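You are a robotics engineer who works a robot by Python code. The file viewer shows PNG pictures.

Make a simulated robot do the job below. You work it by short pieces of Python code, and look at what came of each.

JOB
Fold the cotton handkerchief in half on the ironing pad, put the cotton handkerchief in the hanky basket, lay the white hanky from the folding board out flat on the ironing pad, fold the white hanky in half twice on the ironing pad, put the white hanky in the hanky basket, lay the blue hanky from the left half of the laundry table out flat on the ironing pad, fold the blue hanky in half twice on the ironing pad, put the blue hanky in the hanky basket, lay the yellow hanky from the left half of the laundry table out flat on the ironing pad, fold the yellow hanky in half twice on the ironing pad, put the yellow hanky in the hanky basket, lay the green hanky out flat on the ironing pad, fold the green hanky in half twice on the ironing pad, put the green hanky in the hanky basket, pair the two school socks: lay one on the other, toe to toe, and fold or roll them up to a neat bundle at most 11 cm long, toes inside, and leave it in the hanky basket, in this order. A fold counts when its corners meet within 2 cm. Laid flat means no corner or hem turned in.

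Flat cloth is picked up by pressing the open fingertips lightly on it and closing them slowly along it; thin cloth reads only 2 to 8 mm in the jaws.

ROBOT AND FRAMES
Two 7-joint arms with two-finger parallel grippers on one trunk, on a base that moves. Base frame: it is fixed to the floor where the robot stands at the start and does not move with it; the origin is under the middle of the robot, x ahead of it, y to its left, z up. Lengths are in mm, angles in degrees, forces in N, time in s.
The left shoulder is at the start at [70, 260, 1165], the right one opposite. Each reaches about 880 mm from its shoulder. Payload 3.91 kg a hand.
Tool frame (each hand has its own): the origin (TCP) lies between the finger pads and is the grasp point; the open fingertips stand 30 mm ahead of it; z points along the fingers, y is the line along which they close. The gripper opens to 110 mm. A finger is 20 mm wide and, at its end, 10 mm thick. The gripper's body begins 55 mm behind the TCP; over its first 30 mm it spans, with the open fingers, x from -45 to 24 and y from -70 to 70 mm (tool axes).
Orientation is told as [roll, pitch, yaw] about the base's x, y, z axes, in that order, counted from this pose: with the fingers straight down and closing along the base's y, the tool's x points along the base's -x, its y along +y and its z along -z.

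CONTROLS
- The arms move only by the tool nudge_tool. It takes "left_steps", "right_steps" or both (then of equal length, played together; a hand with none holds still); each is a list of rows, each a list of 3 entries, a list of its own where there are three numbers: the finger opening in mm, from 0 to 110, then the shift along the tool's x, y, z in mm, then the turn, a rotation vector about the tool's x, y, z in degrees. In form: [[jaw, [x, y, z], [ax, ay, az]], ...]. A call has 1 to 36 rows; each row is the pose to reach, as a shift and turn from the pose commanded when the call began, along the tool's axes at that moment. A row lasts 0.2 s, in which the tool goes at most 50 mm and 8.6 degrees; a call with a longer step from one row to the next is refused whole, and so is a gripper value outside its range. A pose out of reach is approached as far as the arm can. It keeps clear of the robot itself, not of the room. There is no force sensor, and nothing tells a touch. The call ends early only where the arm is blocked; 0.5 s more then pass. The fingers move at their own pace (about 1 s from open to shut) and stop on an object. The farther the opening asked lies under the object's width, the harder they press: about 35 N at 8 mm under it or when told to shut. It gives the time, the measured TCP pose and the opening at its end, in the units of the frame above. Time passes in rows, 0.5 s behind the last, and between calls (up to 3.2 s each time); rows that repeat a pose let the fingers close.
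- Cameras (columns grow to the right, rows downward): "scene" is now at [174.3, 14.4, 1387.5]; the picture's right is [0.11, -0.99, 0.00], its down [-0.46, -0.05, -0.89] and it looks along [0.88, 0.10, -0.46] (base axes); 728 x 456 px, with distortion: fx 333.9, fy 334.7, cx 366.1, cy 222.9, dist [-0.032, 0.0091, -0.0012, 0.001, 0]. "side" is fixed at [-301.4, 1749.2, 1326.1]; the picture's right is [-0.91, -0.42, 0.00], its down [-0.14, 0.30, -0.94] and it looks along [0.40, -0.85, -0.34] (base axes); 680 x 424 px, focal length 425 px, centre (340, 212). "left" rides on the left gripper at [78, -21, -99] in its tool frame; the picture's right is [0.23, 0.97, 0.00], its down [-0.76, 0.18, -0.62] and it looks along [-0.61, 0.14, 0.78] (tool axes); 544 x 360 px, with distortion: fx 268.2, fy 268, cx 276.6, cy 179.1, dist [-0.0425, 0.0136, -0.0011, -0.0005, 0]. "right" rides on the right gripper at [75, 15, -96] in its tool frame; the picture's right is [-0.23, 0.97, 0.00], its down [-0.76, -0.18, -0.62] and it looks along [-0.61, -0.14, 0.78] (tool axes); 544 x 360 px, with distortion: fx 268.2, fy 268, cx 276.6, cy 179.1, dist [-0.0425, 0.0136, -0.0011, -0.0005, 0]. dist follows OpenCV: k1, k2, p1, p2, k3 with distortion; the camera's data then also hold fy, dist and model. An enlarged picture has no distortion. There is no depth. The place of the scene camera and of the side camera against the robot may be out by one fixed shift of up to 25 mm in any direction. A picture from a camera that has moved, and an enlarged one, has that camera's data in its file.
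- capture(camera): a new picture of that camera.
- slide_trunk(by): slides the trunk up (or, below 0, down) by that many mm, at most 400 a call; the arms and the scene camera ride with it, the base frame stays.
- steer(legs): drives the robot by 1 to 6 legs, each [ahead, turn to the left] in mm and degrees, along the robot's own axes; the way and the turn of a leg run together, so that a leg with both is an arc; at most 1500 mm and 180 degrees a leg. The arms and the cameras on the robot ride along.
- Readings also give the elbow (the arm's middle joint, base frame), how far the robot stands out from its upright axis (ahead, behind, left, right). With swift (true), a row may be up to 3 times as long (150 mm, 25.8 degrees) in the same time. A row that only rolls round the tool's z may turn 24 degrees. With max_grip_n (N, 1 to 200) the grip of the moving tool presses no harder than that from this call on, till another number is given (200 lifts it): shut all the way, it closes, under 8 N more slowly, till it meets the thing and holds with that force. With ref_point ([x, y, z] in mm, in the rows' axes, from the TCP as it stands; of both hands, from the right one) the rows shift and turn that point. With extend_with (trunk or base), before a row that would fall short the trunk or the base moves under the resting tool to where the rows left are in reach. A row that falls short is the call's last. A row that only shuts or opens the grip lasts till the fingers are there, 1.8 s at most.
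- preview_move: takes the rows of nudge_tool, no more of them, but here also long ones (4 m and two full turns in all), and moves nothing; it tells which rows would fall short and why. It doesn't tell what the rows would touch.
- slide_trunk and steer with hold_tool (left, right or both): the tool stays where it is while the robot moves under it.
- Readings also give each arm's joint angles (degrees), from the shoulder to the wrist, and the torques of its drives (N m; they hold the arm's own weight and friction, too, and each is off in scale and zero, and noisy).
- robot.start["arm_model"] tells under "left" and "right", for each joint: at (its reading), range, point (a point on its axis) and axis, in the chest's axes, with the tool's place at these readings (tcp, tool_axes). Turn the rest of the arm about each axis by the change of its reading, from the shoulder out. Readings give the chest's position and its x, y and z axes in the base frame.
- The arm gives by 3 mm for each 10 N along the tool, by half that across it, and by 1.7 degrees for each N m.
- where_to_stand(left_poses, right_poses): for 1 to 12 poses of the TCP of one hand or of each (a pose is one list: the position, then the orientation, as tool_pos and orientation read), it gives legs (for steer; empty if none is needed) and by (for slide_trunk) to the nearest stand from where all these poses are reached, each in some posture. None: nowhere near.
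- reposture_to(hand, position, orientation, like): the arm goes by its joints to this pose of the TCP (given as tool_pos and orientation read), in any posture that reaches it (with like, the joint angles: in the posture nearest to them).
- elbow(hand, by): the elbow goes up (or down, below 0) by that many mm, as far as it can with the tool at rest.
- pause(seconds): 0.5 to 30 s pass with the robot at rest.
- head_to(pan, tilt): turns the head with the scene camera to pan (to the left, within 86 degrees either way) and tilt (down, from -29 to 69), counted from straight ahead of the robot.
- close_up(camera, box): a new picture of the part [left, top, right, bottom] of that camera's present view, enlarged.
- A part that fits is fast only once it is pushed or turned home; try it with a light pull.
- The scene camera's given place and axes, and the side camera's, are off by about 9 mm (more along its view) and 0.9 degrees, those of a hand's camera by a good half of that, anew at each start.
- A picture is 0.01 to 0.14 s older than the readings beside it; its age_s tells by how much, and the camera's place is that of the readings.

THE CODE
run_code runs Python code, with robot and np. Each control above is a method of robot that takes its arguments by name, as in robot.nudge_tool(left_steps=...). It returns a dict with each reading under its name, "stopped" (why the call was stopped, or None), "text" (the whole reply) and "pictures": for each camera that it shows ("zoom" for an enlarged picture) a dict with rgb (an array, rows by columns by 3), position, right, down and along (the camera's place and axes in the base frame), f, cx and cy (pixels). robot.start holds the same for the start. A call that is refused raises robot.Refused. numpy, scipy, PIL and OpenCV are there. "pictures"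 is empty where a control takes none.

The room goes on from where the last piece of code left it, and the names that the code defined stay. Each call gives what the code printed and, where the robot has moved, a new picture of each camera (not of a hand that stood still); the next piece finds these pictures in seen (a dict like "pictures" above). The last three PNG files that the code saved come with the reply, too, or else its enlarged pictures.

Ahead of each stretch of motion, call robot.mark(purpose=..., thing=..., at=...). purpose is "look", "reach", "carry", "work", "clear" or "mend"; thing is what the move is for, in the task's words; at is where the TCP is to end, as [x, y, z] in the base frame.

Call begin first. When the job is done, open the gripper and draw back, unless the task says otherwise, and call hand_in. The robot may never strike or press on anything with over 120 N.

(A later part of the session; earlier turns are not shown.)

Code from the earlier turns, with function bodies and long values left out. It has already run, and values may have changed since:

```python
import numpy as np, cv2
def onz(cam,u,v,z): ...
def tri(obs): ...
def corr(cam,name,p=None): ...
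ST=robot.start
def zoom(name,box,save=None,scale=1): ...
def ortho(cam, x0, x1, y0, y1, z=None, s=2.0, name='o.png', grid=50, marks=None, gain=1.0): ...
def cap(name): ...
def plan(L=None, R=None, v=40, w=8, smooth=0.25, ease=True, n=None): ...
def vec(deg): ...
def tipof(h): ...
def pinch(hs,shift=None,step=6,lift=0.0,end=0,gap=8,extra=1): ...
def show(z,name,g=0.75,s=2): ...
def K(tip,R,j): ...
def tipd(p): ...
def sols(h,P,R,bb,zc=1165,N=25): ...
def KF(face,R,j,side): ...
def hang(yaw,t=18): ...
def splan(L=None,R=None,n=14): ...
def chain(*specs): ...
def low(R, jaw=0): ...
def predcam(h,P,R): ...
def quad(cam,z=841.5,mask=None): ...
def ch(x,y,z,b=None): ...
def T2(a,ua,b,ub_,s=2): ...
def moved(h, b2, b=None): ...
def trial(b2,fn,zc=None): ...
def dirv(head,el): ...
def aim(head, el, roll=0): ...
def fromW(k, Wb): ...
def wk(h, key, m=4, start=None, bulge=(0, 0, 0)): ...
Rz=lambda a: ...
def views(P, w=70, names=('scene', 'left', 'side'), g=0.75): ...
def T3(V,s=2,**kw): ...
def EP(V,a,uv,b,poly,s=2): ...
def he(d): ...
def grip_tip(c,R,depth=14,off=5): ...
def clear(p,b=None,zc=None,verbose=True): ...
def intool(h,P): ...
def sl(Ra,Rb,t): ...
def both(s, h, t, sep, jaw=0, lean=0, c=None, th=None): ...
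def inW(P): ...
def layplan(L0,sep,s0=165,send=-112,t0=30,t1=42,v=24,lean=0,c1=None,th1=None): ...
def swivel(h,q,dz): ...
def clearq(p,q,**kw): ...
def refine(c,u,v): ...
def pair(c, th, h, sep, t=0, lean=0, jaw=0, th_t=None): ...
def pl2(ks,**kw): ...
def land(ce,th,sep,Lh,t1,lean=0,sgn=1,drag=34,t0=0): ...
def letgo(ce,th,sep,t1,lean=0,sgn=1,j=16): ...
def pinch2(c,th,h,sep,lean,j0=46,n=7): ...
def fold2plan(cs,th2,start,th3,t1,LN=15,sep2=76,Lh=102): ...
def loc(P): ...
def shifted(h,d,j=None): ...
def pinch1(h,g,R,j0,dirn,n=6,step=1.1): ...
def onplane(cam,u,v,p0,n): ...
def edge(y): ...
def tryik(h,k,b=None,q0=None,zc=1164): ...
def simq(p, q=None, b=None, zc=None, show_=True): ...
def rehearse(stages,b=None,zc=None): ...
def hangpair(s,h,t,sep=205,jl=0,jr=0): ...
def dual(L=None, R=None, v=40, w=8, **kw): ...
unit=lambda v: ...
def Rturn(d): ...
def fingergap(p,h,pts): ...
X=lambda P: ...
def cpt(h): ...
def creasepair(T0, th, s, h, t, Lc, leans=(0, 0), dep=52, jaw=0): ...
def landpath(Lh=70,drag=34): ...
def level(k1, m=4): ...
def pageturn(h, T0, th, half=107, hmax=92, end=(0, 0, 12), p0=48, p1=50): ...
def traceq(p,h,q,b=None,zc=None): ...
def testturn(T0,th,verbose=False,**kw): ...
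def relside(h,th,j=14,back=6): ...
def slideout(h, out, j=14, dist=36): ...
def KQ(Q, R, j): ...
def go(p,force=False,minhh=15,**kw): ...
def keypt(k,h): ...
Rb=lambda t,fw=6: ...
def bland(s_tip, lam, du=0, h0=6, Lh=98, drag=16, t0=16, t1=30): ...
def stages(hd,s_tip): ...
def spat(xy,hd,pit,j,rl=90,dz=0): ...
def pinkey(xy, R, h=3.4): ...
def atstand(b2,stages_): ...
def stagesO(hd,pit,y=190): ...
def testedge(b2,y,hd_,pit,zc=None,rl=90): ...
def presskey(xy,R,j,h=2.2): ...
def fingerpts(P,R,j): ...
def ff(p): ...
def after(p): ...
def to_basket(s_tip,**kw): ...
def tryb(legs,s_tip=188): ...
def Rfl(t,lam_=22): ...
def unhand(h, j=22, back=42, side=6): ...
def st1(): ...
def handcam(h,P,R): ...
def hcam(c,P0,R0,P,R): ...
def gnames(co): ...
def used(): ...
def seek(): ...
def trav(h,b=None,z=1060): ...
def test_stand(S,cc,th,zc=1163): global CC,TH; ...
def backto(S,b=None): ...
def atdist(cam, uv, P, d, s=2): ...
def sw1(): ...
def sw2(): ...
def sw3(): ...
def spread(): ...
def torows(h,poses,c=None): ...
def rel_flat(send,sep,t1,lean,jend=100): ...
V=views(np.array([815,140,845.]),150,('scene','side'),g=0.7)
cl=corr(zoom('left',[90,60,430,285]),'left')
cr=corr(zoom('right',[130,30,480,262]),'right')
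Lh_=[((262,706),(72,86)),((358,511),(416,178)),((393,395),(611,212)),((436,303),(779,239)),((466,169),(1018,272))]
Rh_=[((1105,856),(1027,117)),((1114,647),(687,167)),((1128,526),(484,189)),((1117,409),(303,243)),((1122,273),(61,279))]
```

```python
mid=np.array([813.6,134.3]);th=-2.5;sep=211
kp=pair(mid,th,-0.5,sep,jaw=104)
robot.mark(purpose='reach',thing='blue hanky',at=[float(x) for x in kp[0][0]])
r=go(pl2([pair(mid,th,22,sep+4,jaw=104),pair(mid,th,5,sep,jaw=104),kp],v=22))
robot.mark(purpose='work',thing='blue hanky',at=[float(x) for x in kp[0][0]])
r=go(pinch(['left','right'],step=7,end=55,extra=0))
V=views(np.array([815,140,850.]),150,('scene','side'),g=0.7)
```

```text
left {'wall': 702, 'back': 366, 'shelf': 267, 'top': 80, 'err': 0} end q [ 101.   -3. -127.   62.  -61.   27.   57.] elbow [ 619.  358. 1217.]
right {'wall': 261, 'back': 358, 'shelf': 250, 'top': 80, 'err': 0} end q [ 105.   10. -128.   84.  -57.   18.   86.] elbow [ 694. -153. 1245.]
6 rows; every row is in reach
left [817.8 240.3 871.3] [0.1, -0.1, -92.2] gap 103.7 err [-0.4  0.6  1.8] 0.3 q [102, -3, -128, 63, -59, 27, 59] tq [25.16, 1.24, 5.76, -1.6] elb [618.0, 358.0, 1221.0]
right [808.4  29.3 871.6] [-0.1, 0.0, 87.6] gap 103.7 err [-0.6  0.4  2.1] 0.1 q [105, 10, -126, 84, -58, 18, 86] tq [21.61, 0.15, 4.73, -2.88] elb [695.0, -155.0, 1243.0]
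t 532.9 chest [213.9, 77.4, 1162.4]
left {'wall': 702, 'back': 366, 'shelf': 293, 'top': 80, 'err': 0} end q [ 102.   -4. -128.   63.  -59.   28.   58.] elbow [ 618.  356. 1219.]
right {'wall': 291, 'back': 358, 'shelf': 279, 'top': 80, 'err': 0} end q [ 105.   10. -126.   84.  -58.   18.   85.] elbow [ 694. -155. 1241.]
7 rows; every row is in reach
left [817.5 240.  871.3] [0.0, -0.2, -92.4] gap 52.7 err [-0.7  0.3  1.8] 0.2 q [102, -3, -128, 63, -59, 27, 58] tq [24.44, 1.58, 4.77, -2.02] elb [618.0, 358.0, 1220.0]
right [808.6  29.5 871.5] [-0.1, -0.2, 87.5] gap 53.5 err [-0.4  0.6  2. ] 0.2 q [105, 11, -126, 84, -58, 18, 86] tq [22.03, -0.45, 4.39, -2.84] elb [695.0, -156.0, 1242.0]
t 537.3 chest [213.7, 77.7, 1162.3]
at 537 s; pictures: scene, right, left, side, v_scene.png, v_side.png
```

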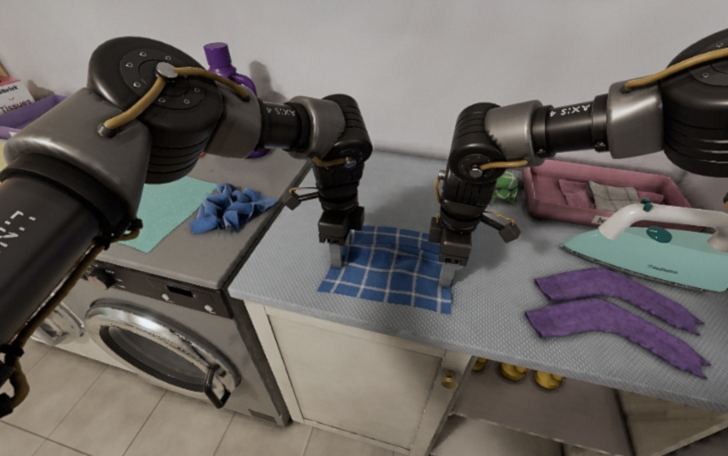

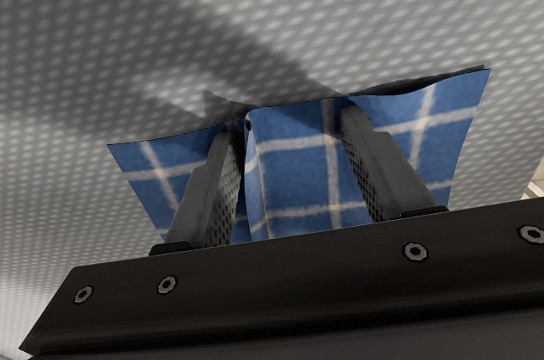

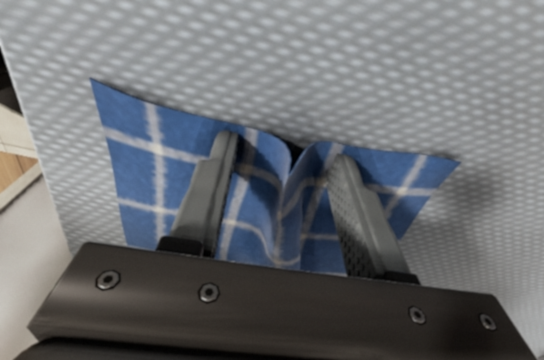

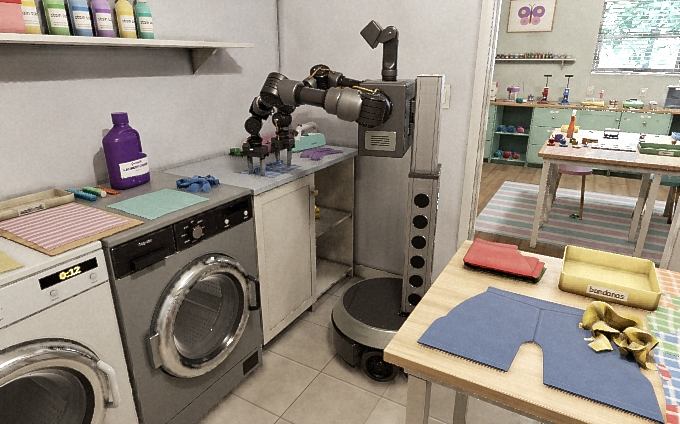

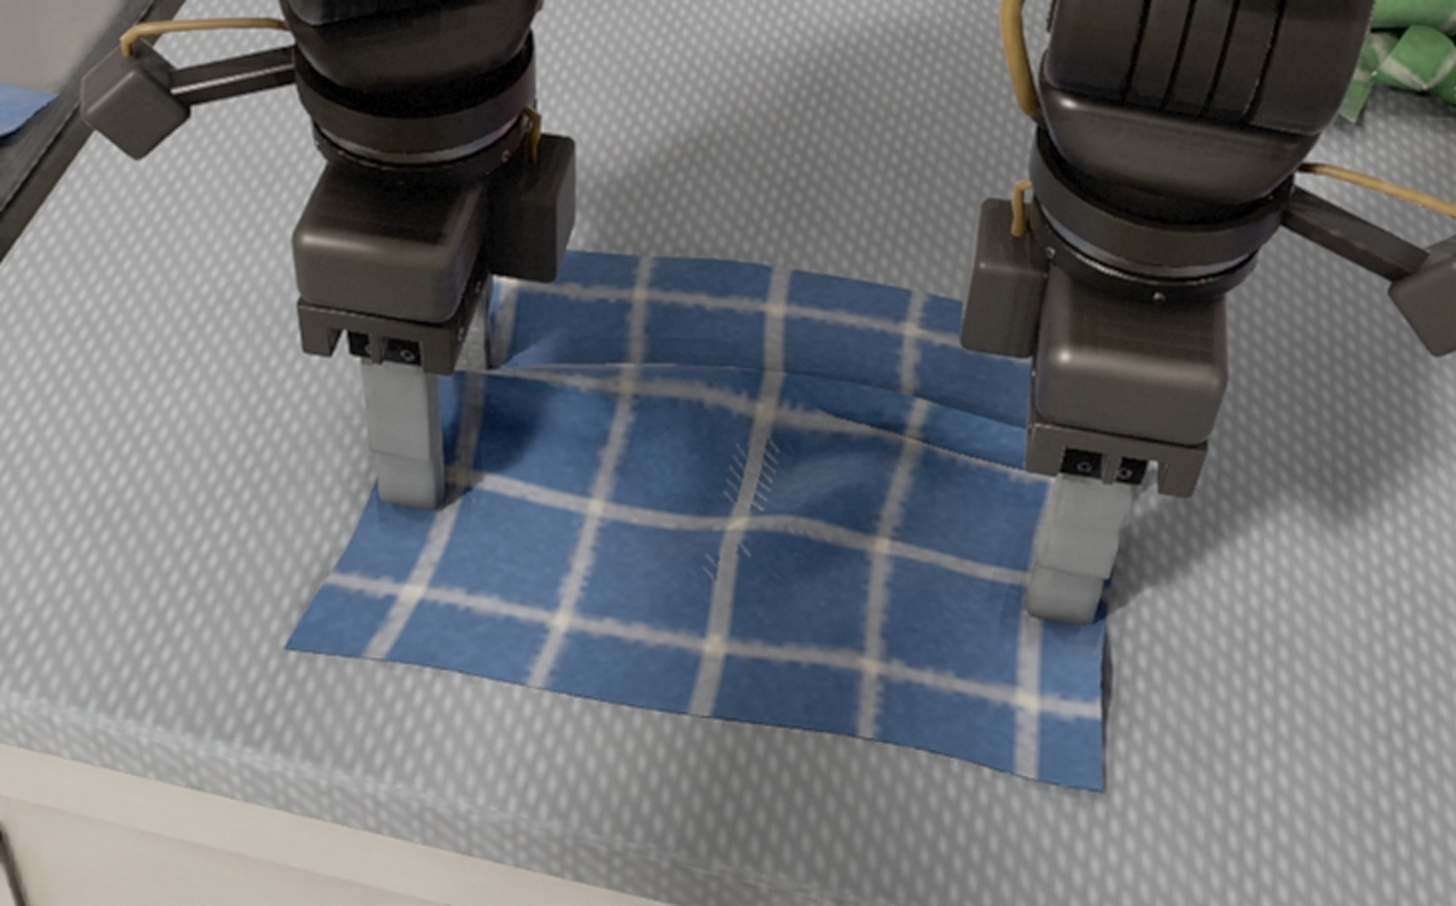

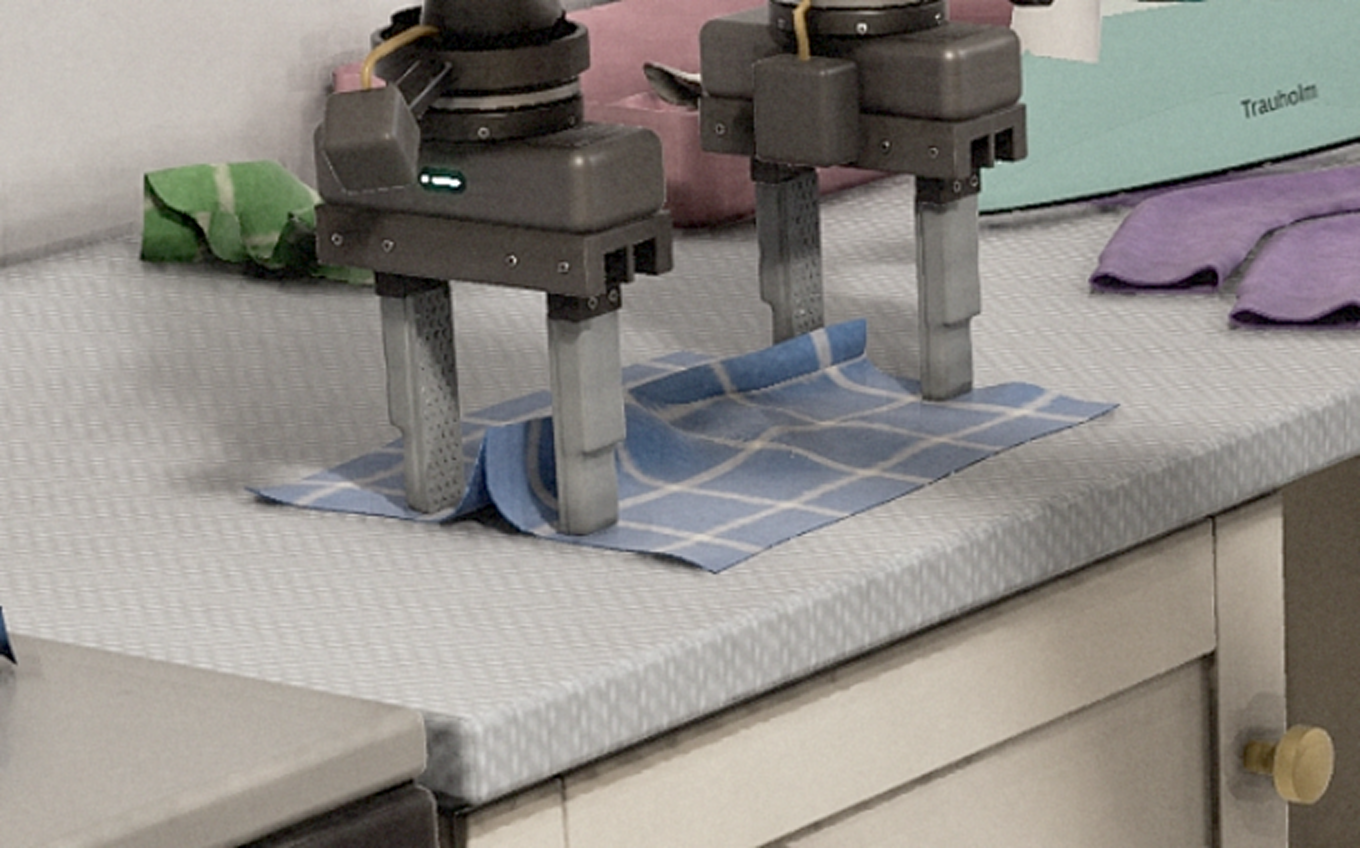

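```python
r=go(pinch(['left','right'],step=7,end=20,extra=0))
V=views(np.array([815,140,860.]),130,('scene','side'),g=0.7)
cr=corr(zoom('right',[190,50,400,190]),'right');show(cr,'r.png',0.7,2)
```

```text
left {'wall': 702, 'back': 366, 'shelf': 293, 'top': 80, 'err': 0} end q [ 102.   -4. -128.   62.  -59.   28.   58.] elbow [ 618.  356. 1219.]
right {'wall': 291, 'back': 358, 'shelf': 279, 'top': 80, 'err': 0} end q [ 105.   10. -126.   84.  -58.   18.   85.] elbow [ 694. -155. 1241.]
5 rows; every row is in reach
left [817.6 239.8 871.3] [0.1, -0.2, -92.2] gap 19.7 err [-0.6  0.1  1.8] 0.4 q [102, -3, -128, 63, -59, 27, 59] tq [23.84, 1.37, 4.98, -1.97] elb [618.0, 358.0, 1220.0]
right [808.9  29.4 871.5] [0.0, -0.1, 87.5] gap 19.6 err [-0.1  0.5  2. ] 0.1 q [105, 11, -126, 84, -58, 18, 85] tq [21.98, -0.07, 4.39, -2.75] elb [695.0, -155.0, 1242.0]
t 545.2 chest [213.7, 77.8, 1162.3]
at 545 s; pictures: scene, right, left, side, v_scene.png, v_side.png, r.png
```

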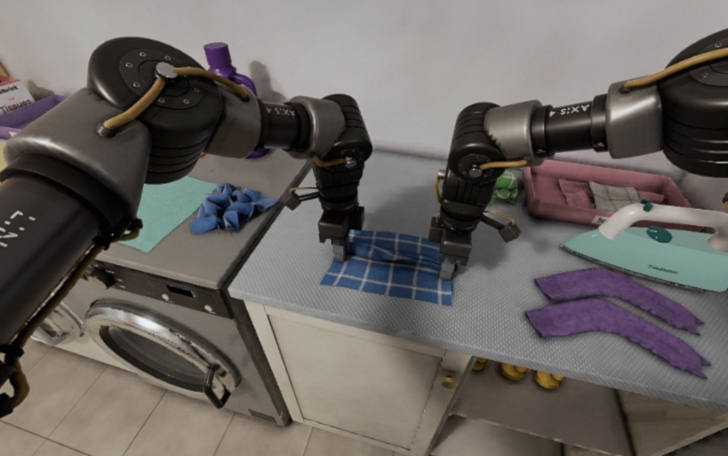

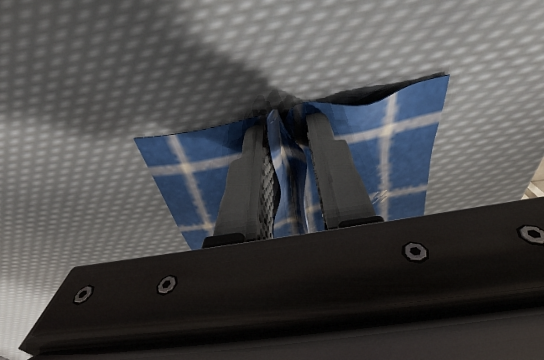

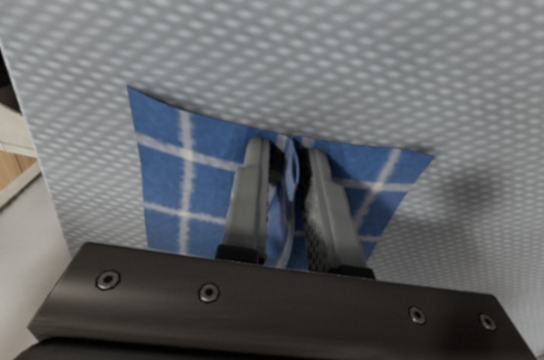

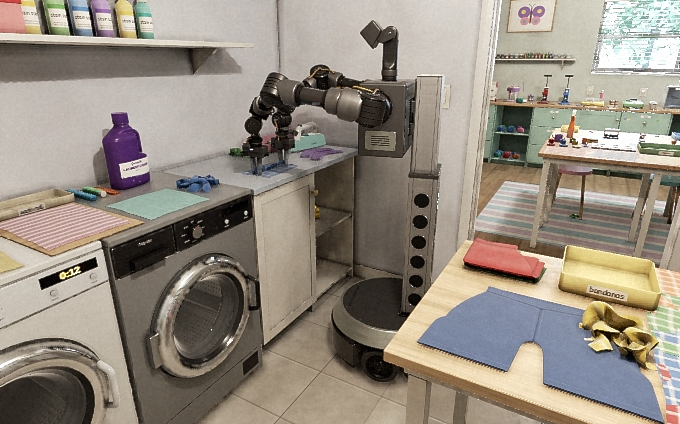

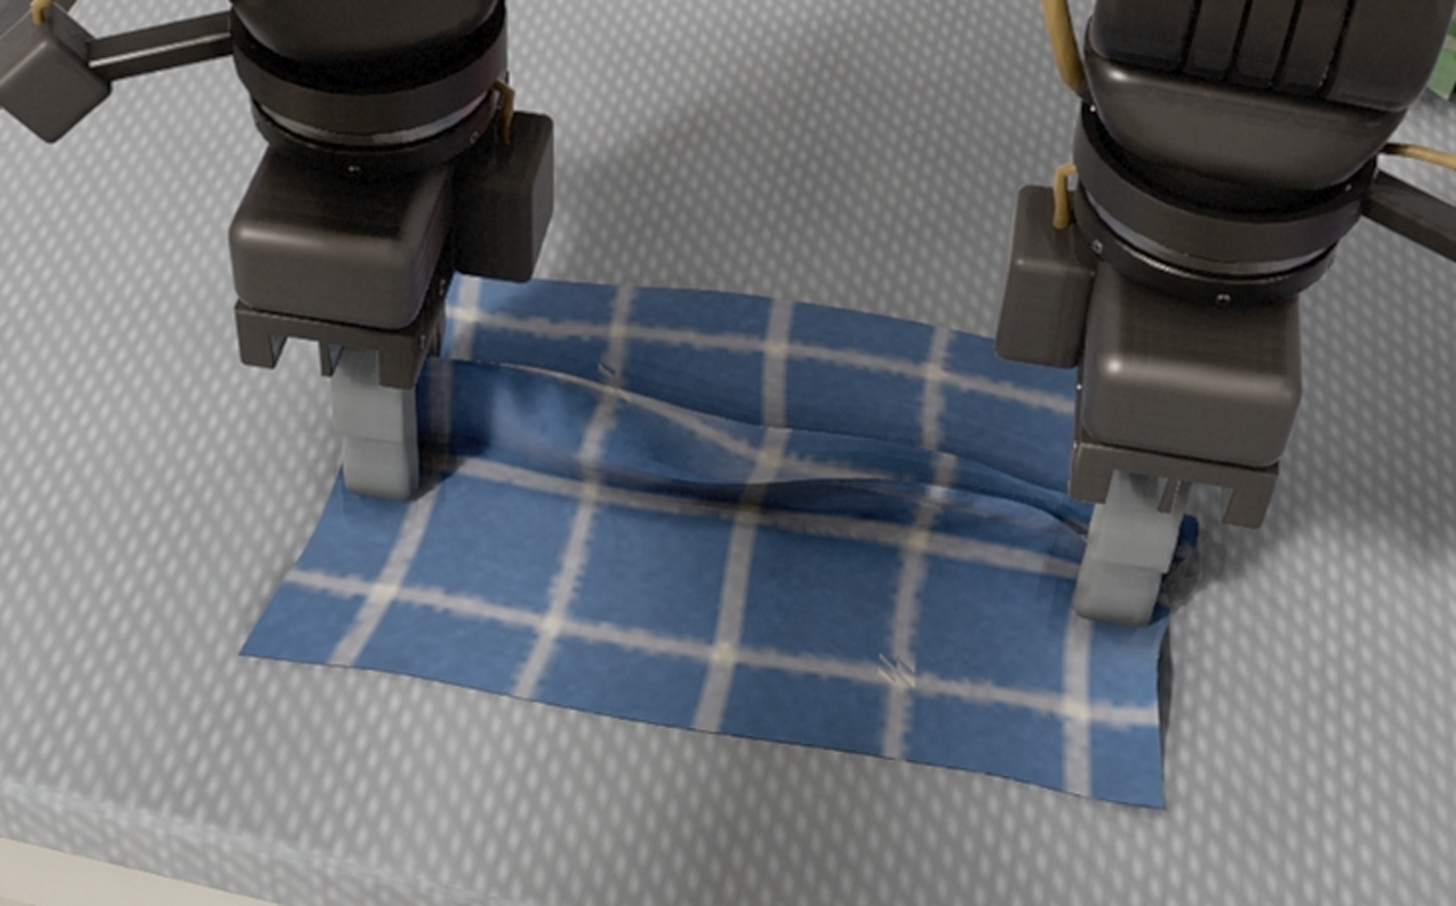

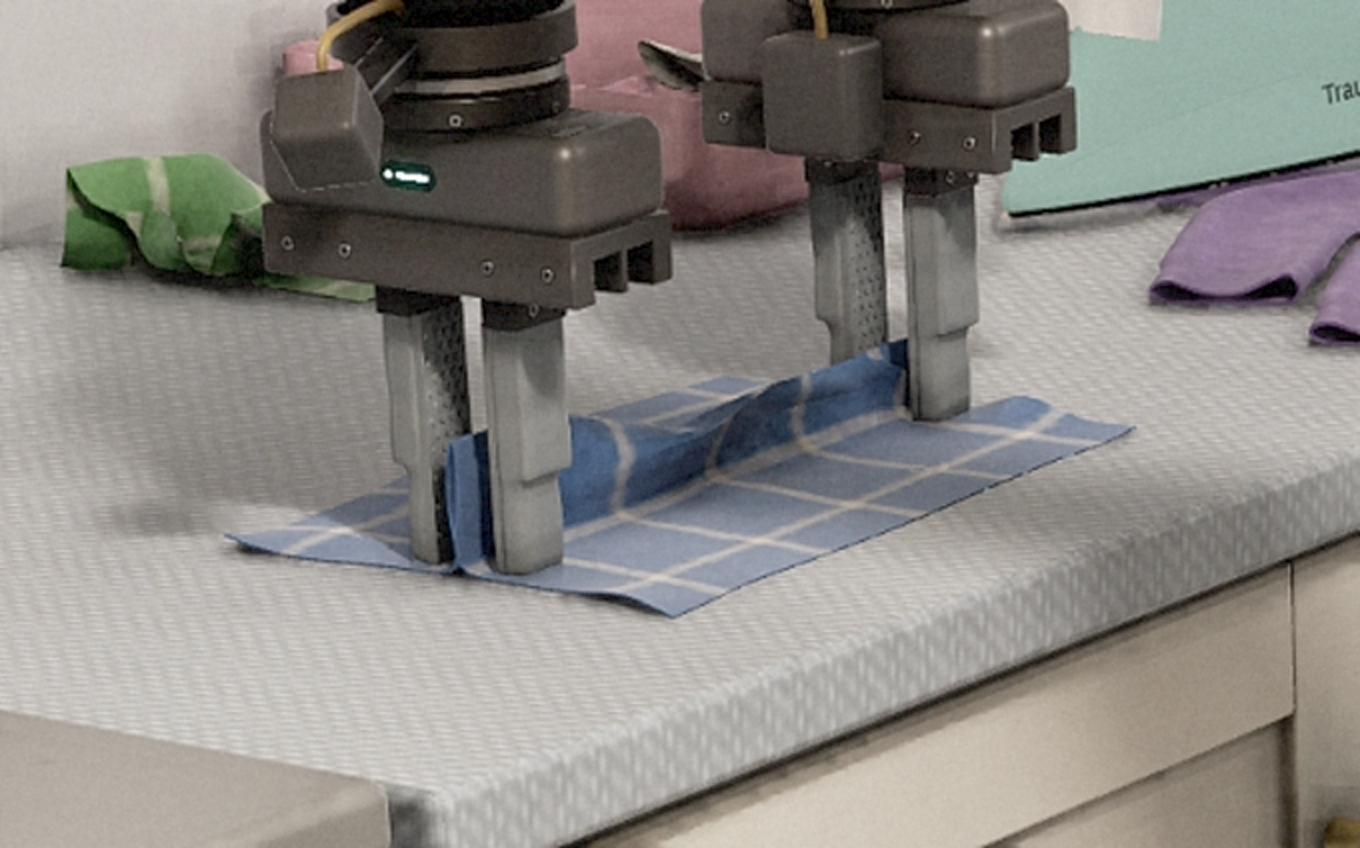

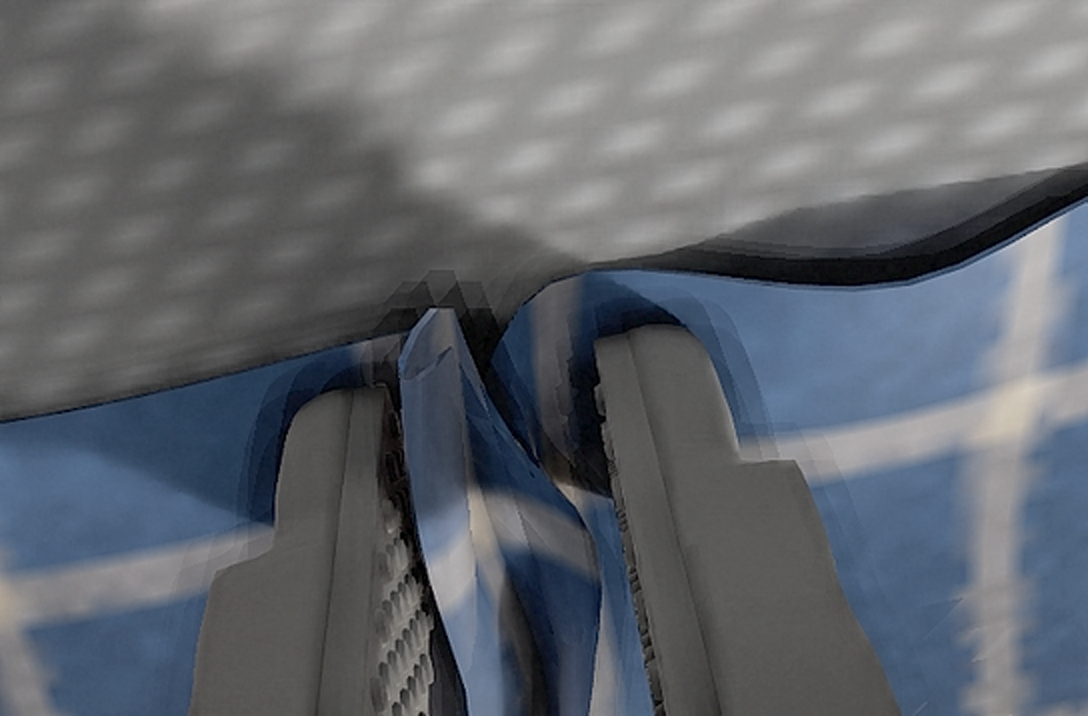

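```python
V=views(np.array([810,55,865.]),50,('scene','side'),g=0.6)
cr=corr(zoom('right',[215,90,375,240]),'right');show(cr,'r.png',0.55,2)
```

```text
at 545 s; pictures: v_scene.png, v_side.png, r.png
```

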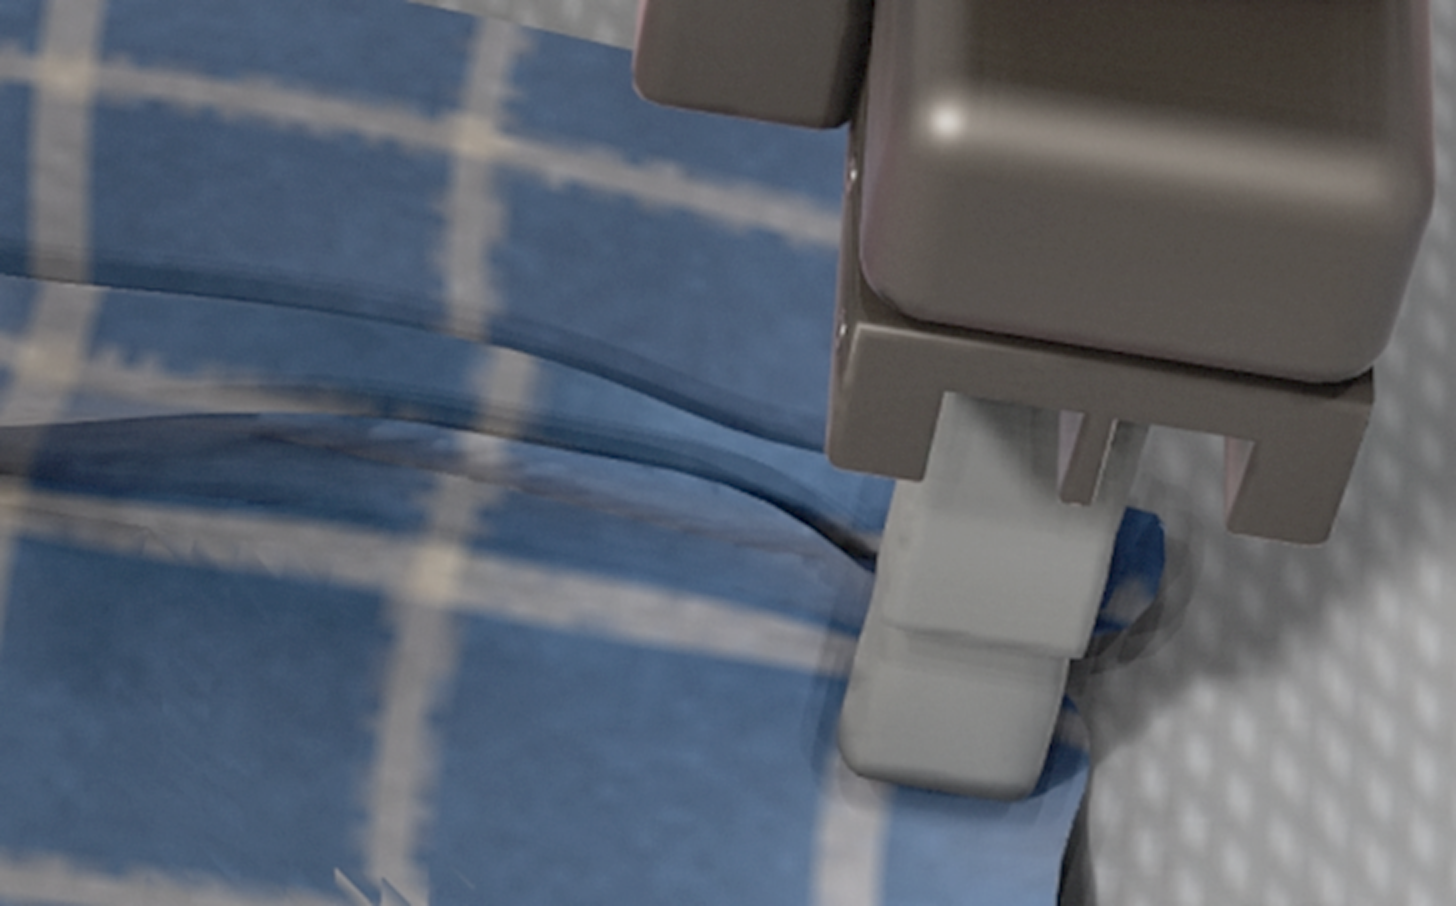

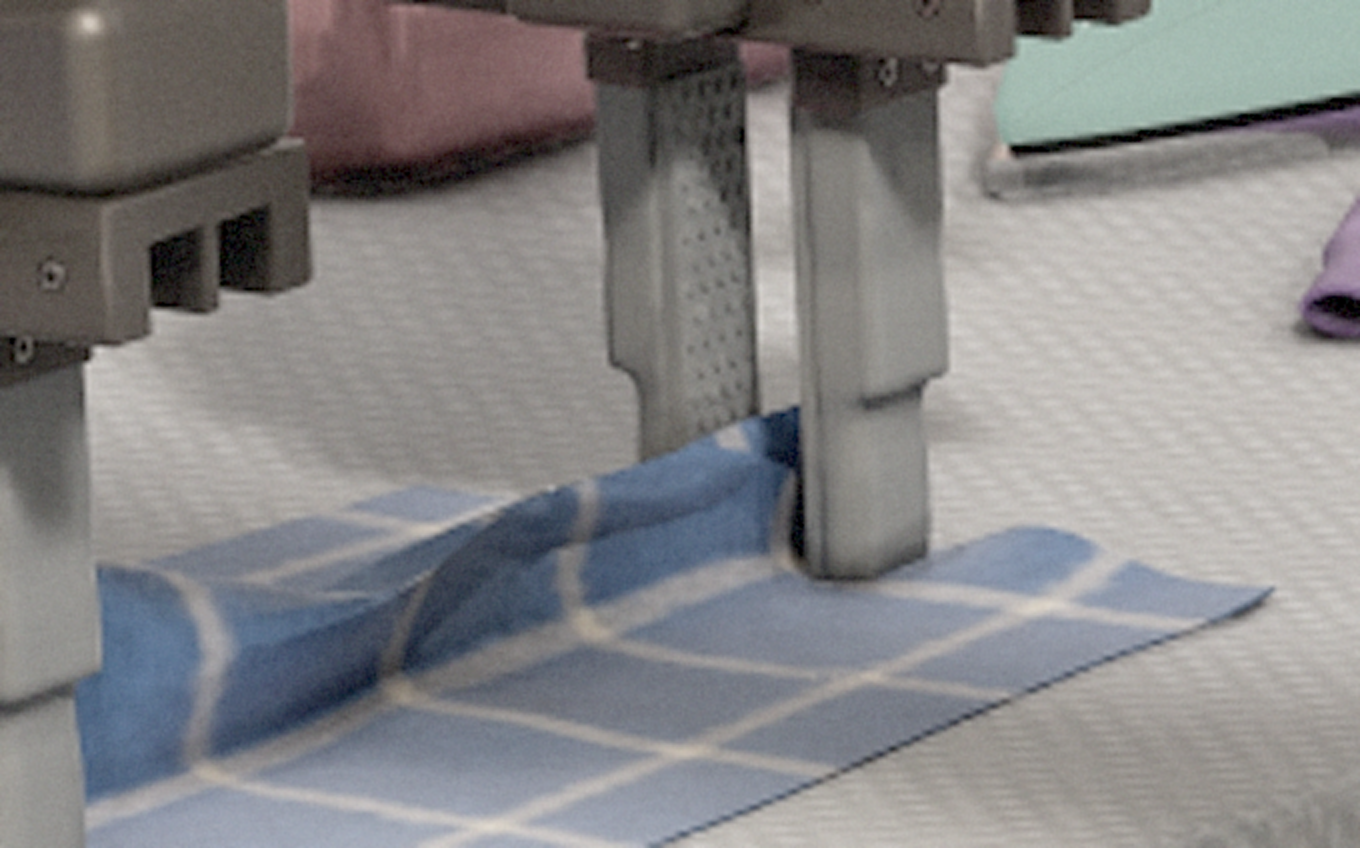

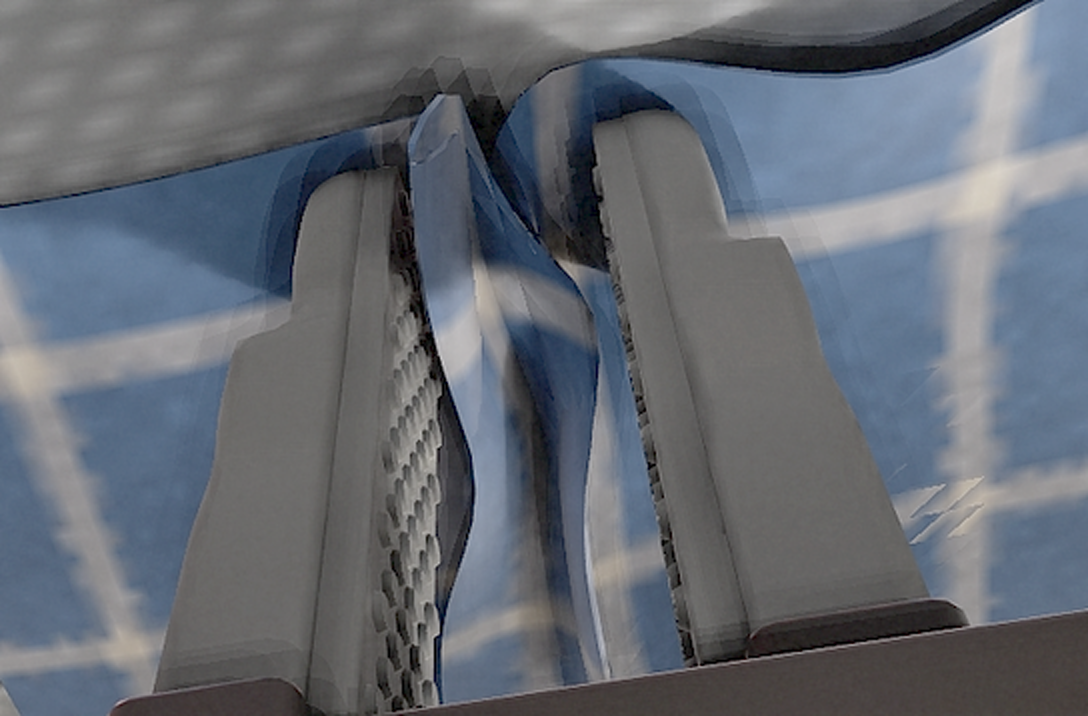

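```python
r=go(pinch(['left','right'],step=7,end=0,extra=0))
print(ST['left_opening'] if 'left_opening' in ST else [k_ for k_ in ST if 'gap' in k_ or 'open' in k_])
V=views(np.array([815,140,860.]),130,('scene','side'),g=0.7)
```

```text
left {'wall': 702, 'back': 366, 'shelf': 293, 'top': 80, 'err': 0} end q [ 102.   -4. -128.   62.  -59.   28.   58.] elbow [ 618.  356. 1219.]
right {'wall': 291, 'back': 358, 'shelf': 279, 'top': 80, 'err': 0} end q [ 105.   11. -126.   84.  -58.   18.   85.] elbow [ 694. -155. 1241.]
3 rows; every row is in reach
left [817.8 239.7 871.2] [0.3, -0.1, -92.4] gap 2.4 err [-0.4  0.   1.7] 0.3 q [102, -3, -128, 63, -59, 27, 59] tq [24.37, 1.99, 5.26, -1.43] elb [618.0, 359.0, 1220.0]
right [808.9  29.6 871.5] [0.0, -0.2, 87.5] gap 2.8 err [-0.1  0.7  2. ] 0.2 q [105, 11, -126, 84, -58, 18, 85] tq [21.82, 0.25, 4.57, -2.3] elb [695.0, -156.0, 1242.0]
t 547.5 chest [213.8, 77.7, 1162.4]
['left_finger_gap', 'right_finger_gap']
at 548 s; pictures: scene, right, left, side, v_scene.png, v_side.png
```

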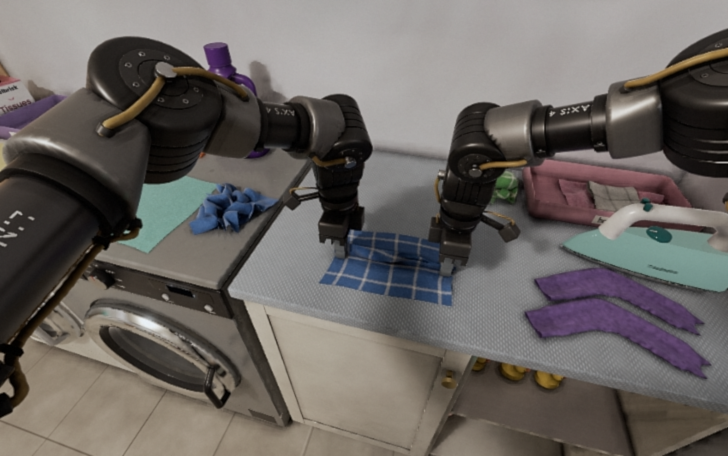

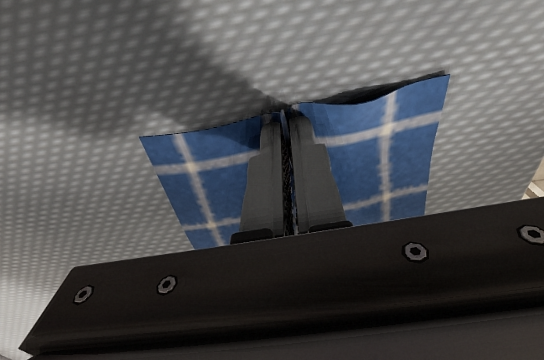

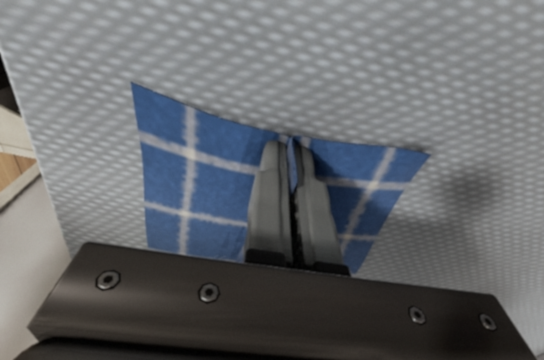

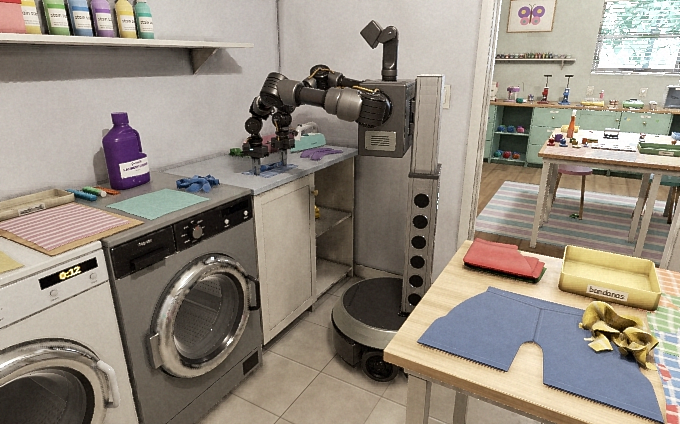

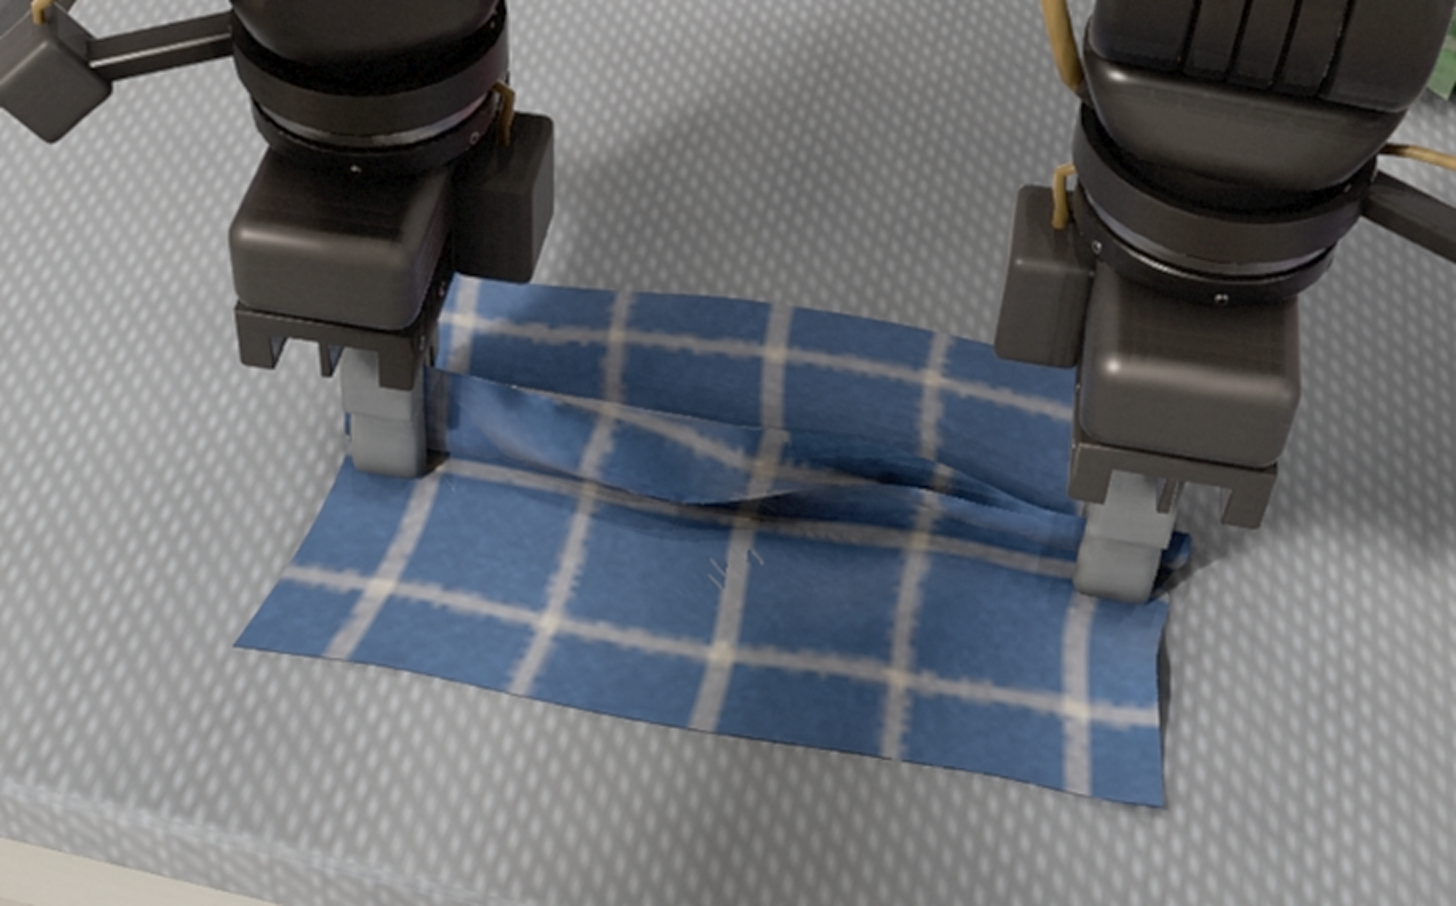

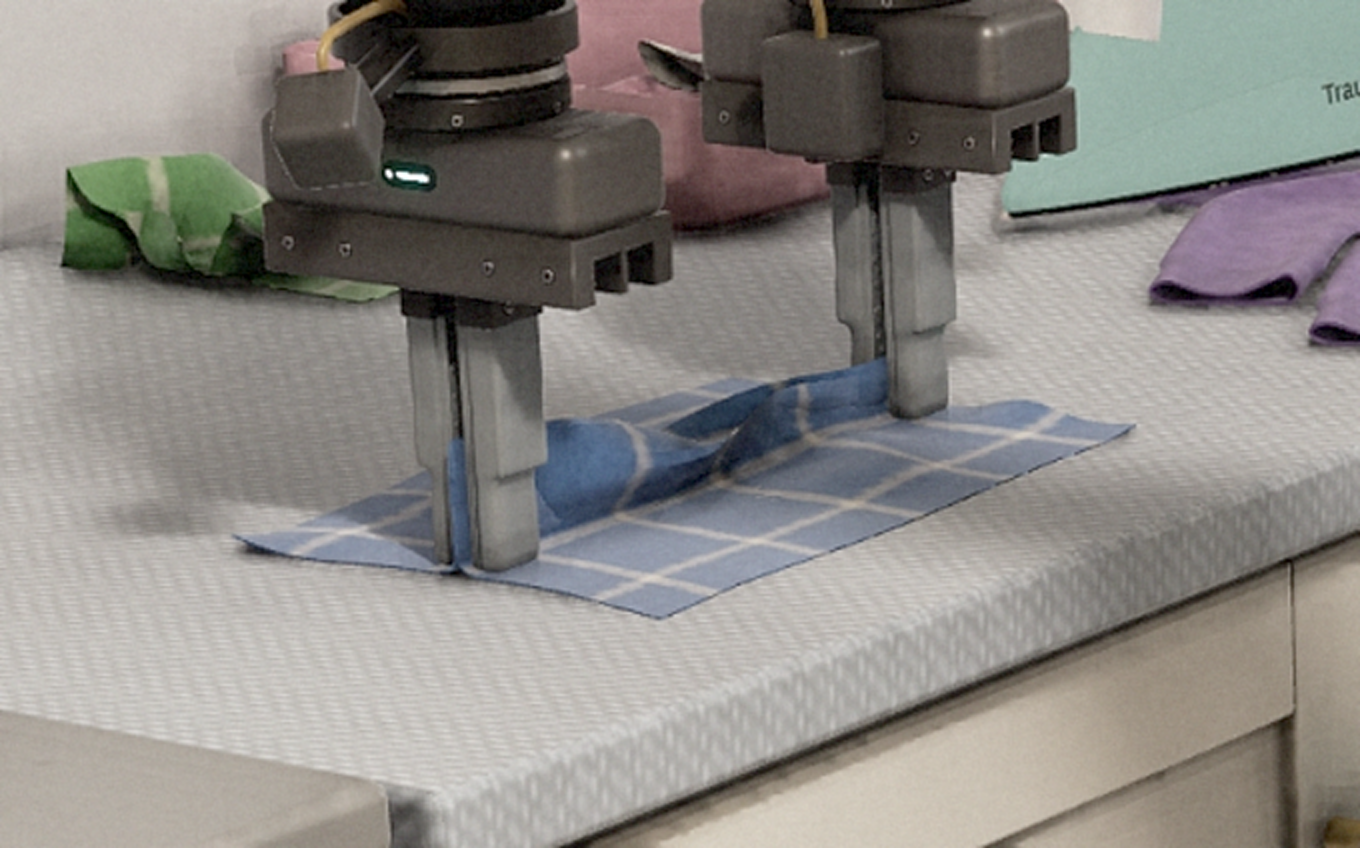

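```python
cl=cap('left');cr=cap('right')
for nm,c_,uvs in(('left',cl,[(132.5,83),(430,154)]),('right',cr,[(450,74),(139.5,137)])):
    t_=tipof(nm)
    for uv,z_ in zip(uvs,(842,844 if nm=='left' else 841.5)):
        q_=onz(c_,*uv,z_);print(nm,q_.round(1),'along',((q_-t_)@vec(th)).round(1),'across',((q_-t_)@vec(th+90)).round(1))
print(T3(V,scene=(235,646),side=(661,619)),T3(V,scene=(1163,808),side=(1136,426)))
print(tri([(cl,430,154),(V['side'],233/2,537/2)]))
```

```text
left [742.4 266.9 842. ] along -76.9 across 23.9
left [893.8 257.7 844. ] along 74.7 across 21.3
right [731.2  17.  842. ] along -77.2 across -15.3
right [883.6   8.6 841.5] along 75.4 across -17.1
(array([740.6, 267. , 839.5]), [0.8, 0.8]) (array([730.5,  17.2, 842. ]), [0.8, 0.8])
(array([894.8, 258.6, 844.7]), [1.5, 1.5])
at 548 s; pictures: none, as the robot has not moved
```

```python
T0=np.array([764.,218]);th2=-8
lk=land(T0,th2,sep+1,76,42,drag=30,t0=12)
def s_lift(): return pl2([pair(mid,th,45,sep),pair(mid+[12,8],th-1,100,sep+1,t=5),lk[0]],v=26)
def s_land(): return pl2(lk[1:],v=22)
def s_rel(): return chain(lambda:relside('right',th2),lambda:plan(R=[K((770,0,900),aim(0,-55,90),20),K((720,-70,960),aim(20,-50,90),30)],v=35))
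def s_turn(): return plan(L=pageturn('left',T0,th2,half=107,hmax=92),v=24,w=8)
rehearse([('lift',s_lift),('land',s_land),('rel',s_rel),('turn',s_turn)])
```

```text
lift 9 rows, hh 111
left {'wall': 701, 'back': 317, 'shelf': 232, 'top': 93, 'err': 0} end q [ 110.    3. -130.   60.  -55.   28.   46.] elbow [ 602.  397. 1273.]
right {'wall': 287, 'back': 328, 'shelf': 238, 'top': 93, 'err': 0} end q [ 113.   -0. -124.   73.  -63.   19.   91.] elbow [ 671.  -86. 1291.]
   left margin [58, 20, 17, 58, 22, 85, 114] err 0.5
   right margin [55, 23, 21, 57, 21, 94, 81] err 0.5
land 9 rows, hh 112
left {'wall': 781, 'back': 328, 'shelf': 244, 'top': 24, 'err': 0} end q [ 103.   27. -129.  116.  -35.  -41.   59.] elbow [ 558.  549. 1219.]
right {'wall': 321, 'back': 339, 'shelf': 251, 'top': 30, 'err': 0} end q [ 106.  -16. -129.  108.  -77.  -25.  144.] elbow [ 646.   13. 1244.]
   left margin [60, 28, 18, 28, 30, 74, 111] err 0.2
   right margin [58, 7, 18, 36, 7, 90, 28] err 0.3
rel 11 rows, hh 112
right {'wall': 179, 'back': 462, 'shelf': 279, 'top': 30, 'err': 11} end q [ 134.   26. -147.  144.  -37.  -37.   86.] elbow [ 612. -275. 1385.]
   right margin [36, 7, 0, 0, 6, 75, 23] err 10.9
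turn 25 rows, hh 74
left {'wall': 540, 'back': 490, 'shelf': 384, 'top': 27, 'err': 0} end q [ 111.  -15. -132.  109.  -48.  -33.  -76.] elbow [ 600.  278. 1272.]
   left margin [59, 8, 12, 17, 6, 44, 96] err 0.5
at 548 s; pictures: none, as the robot has not moved
```

```python
def s_rel(): return chain(lambda:relside('right',th2),lambda:plan(R=[K((775,15,895),aim(0,-53,90),20),K((790,-70,945),aim(18,-58,90),30)],v=35))
rehearse([('lift',s_lift),('land',s_land),('rel',s_rel),('turn',s_turn)])
robot.mark(purpose='work',thing='blue hanky',at=[760,325,872])
r=go(s_lift())
V=views(np.array([875,205,910.]),130,('scene','side'),g=0.7)
```

```text
lift 9 rows, hh 111
left {'wall': 701, 'back': 317, 'shelf': 232, 'top': 93, 'err': 0} end q [ 110.    3. -130.   60.  -55.   28.   46.] elbow [ 602.  397. 1273.]
right {'wall': 287, 'back': 328, 'shelf': 238, 'top': 93, 'err': 0} end q [ 113.   -0. -124.   73.  -63.   19.   91.] elbow [ 671.  -86. 1291.]
   left margin [58, 20, 17, 58, 22, 85, 114] err 0.5
   right margin [55, 23, 21, 57, 21, 94, 81] err 0.5
land 9 rows, hh 112
left {'wall': 781, 'back': 328, 'shelf': 244, 'top': 24, 'err': 0} end q [ 103.   27. -129.  116.  -35.  -41.   59.] elbow [ 558.  549. 1219.]
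right {'wall': 321, 'back': 339, 'shelf': 251, 'top': 30, 'err': 0} end q [ 106.  -16. -129.  108.  -77.  -25.  144.] elbow [ 646.   13. 1244.]
   left margin [60, 28, 18, 28, 30, 74, 111] err 0.2
   right margin [58, 7, 18, 36, 7, 90, 28] err 0.3
rel 11 rows, hh 112
right {'wall': 131, 'back': 418, 'shelf': 278, 'top': 30, 'err': 0} end q [ 121.   36. -127.  128.  -54.  -22.   76.] elbow [ 636. -325. 1311.]
   right margin [49, 7, 17, 16, 6, 85, 23] err 0.3
turn 25 rows, hh 70
left {'wall': 540, 'back': 490, 'shelf': 384, 'top': 27, 'err': 0} end q [ 111.  -15. -132.  109.  -48.  -33.  -76.] elbow [ 600.  278. 1272.]
   left margin [59, 8, 12, 17, 6, 44, 96] err 0.5
left {'wall': 701, 'back': 317, 'shelf': 232, 'top': 93, 'err': 0} end q [ 110.    3. -130.   60.  -55.   28.   46.] elbow [ 602.  397. 1273.]
right {'wall': 287, 'back': 328, 'shelf': 238, 'top': 93, 'err': 0} end q [ 113.   -0. -124.   73.  -63.   19.   91.] elbow [ 671.  -86. 1291.]
9 rows; every row is in reach
left [885.2 308.4 965.4] [12.1, 0.0, -97.9] gap 2.3 err [-0.3  0.4  0.1] 0.1 q [109, 4, -128, 60, -56, 27, 45] tq [28.33, 0.6, 5.37, -3.73] elb [603.0, 401.0, 1271.0]
right [855.8  98.5 965.7] [-11.9, -0.1, 82.1] gap 2.8 err [-0.2  0.5  0.4] 0.2 q [112, 0, -124, 73, -64, 19, 90] tq [24.13, 2.13, 4.43, -4.29] elb [672.0, -87.0, 1291.0]
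t 549.8 chest [214.5, 77.7, 1163.6]
at 551 s; pictures: scene, right, left, side, v_scene.png, v_side.png
```

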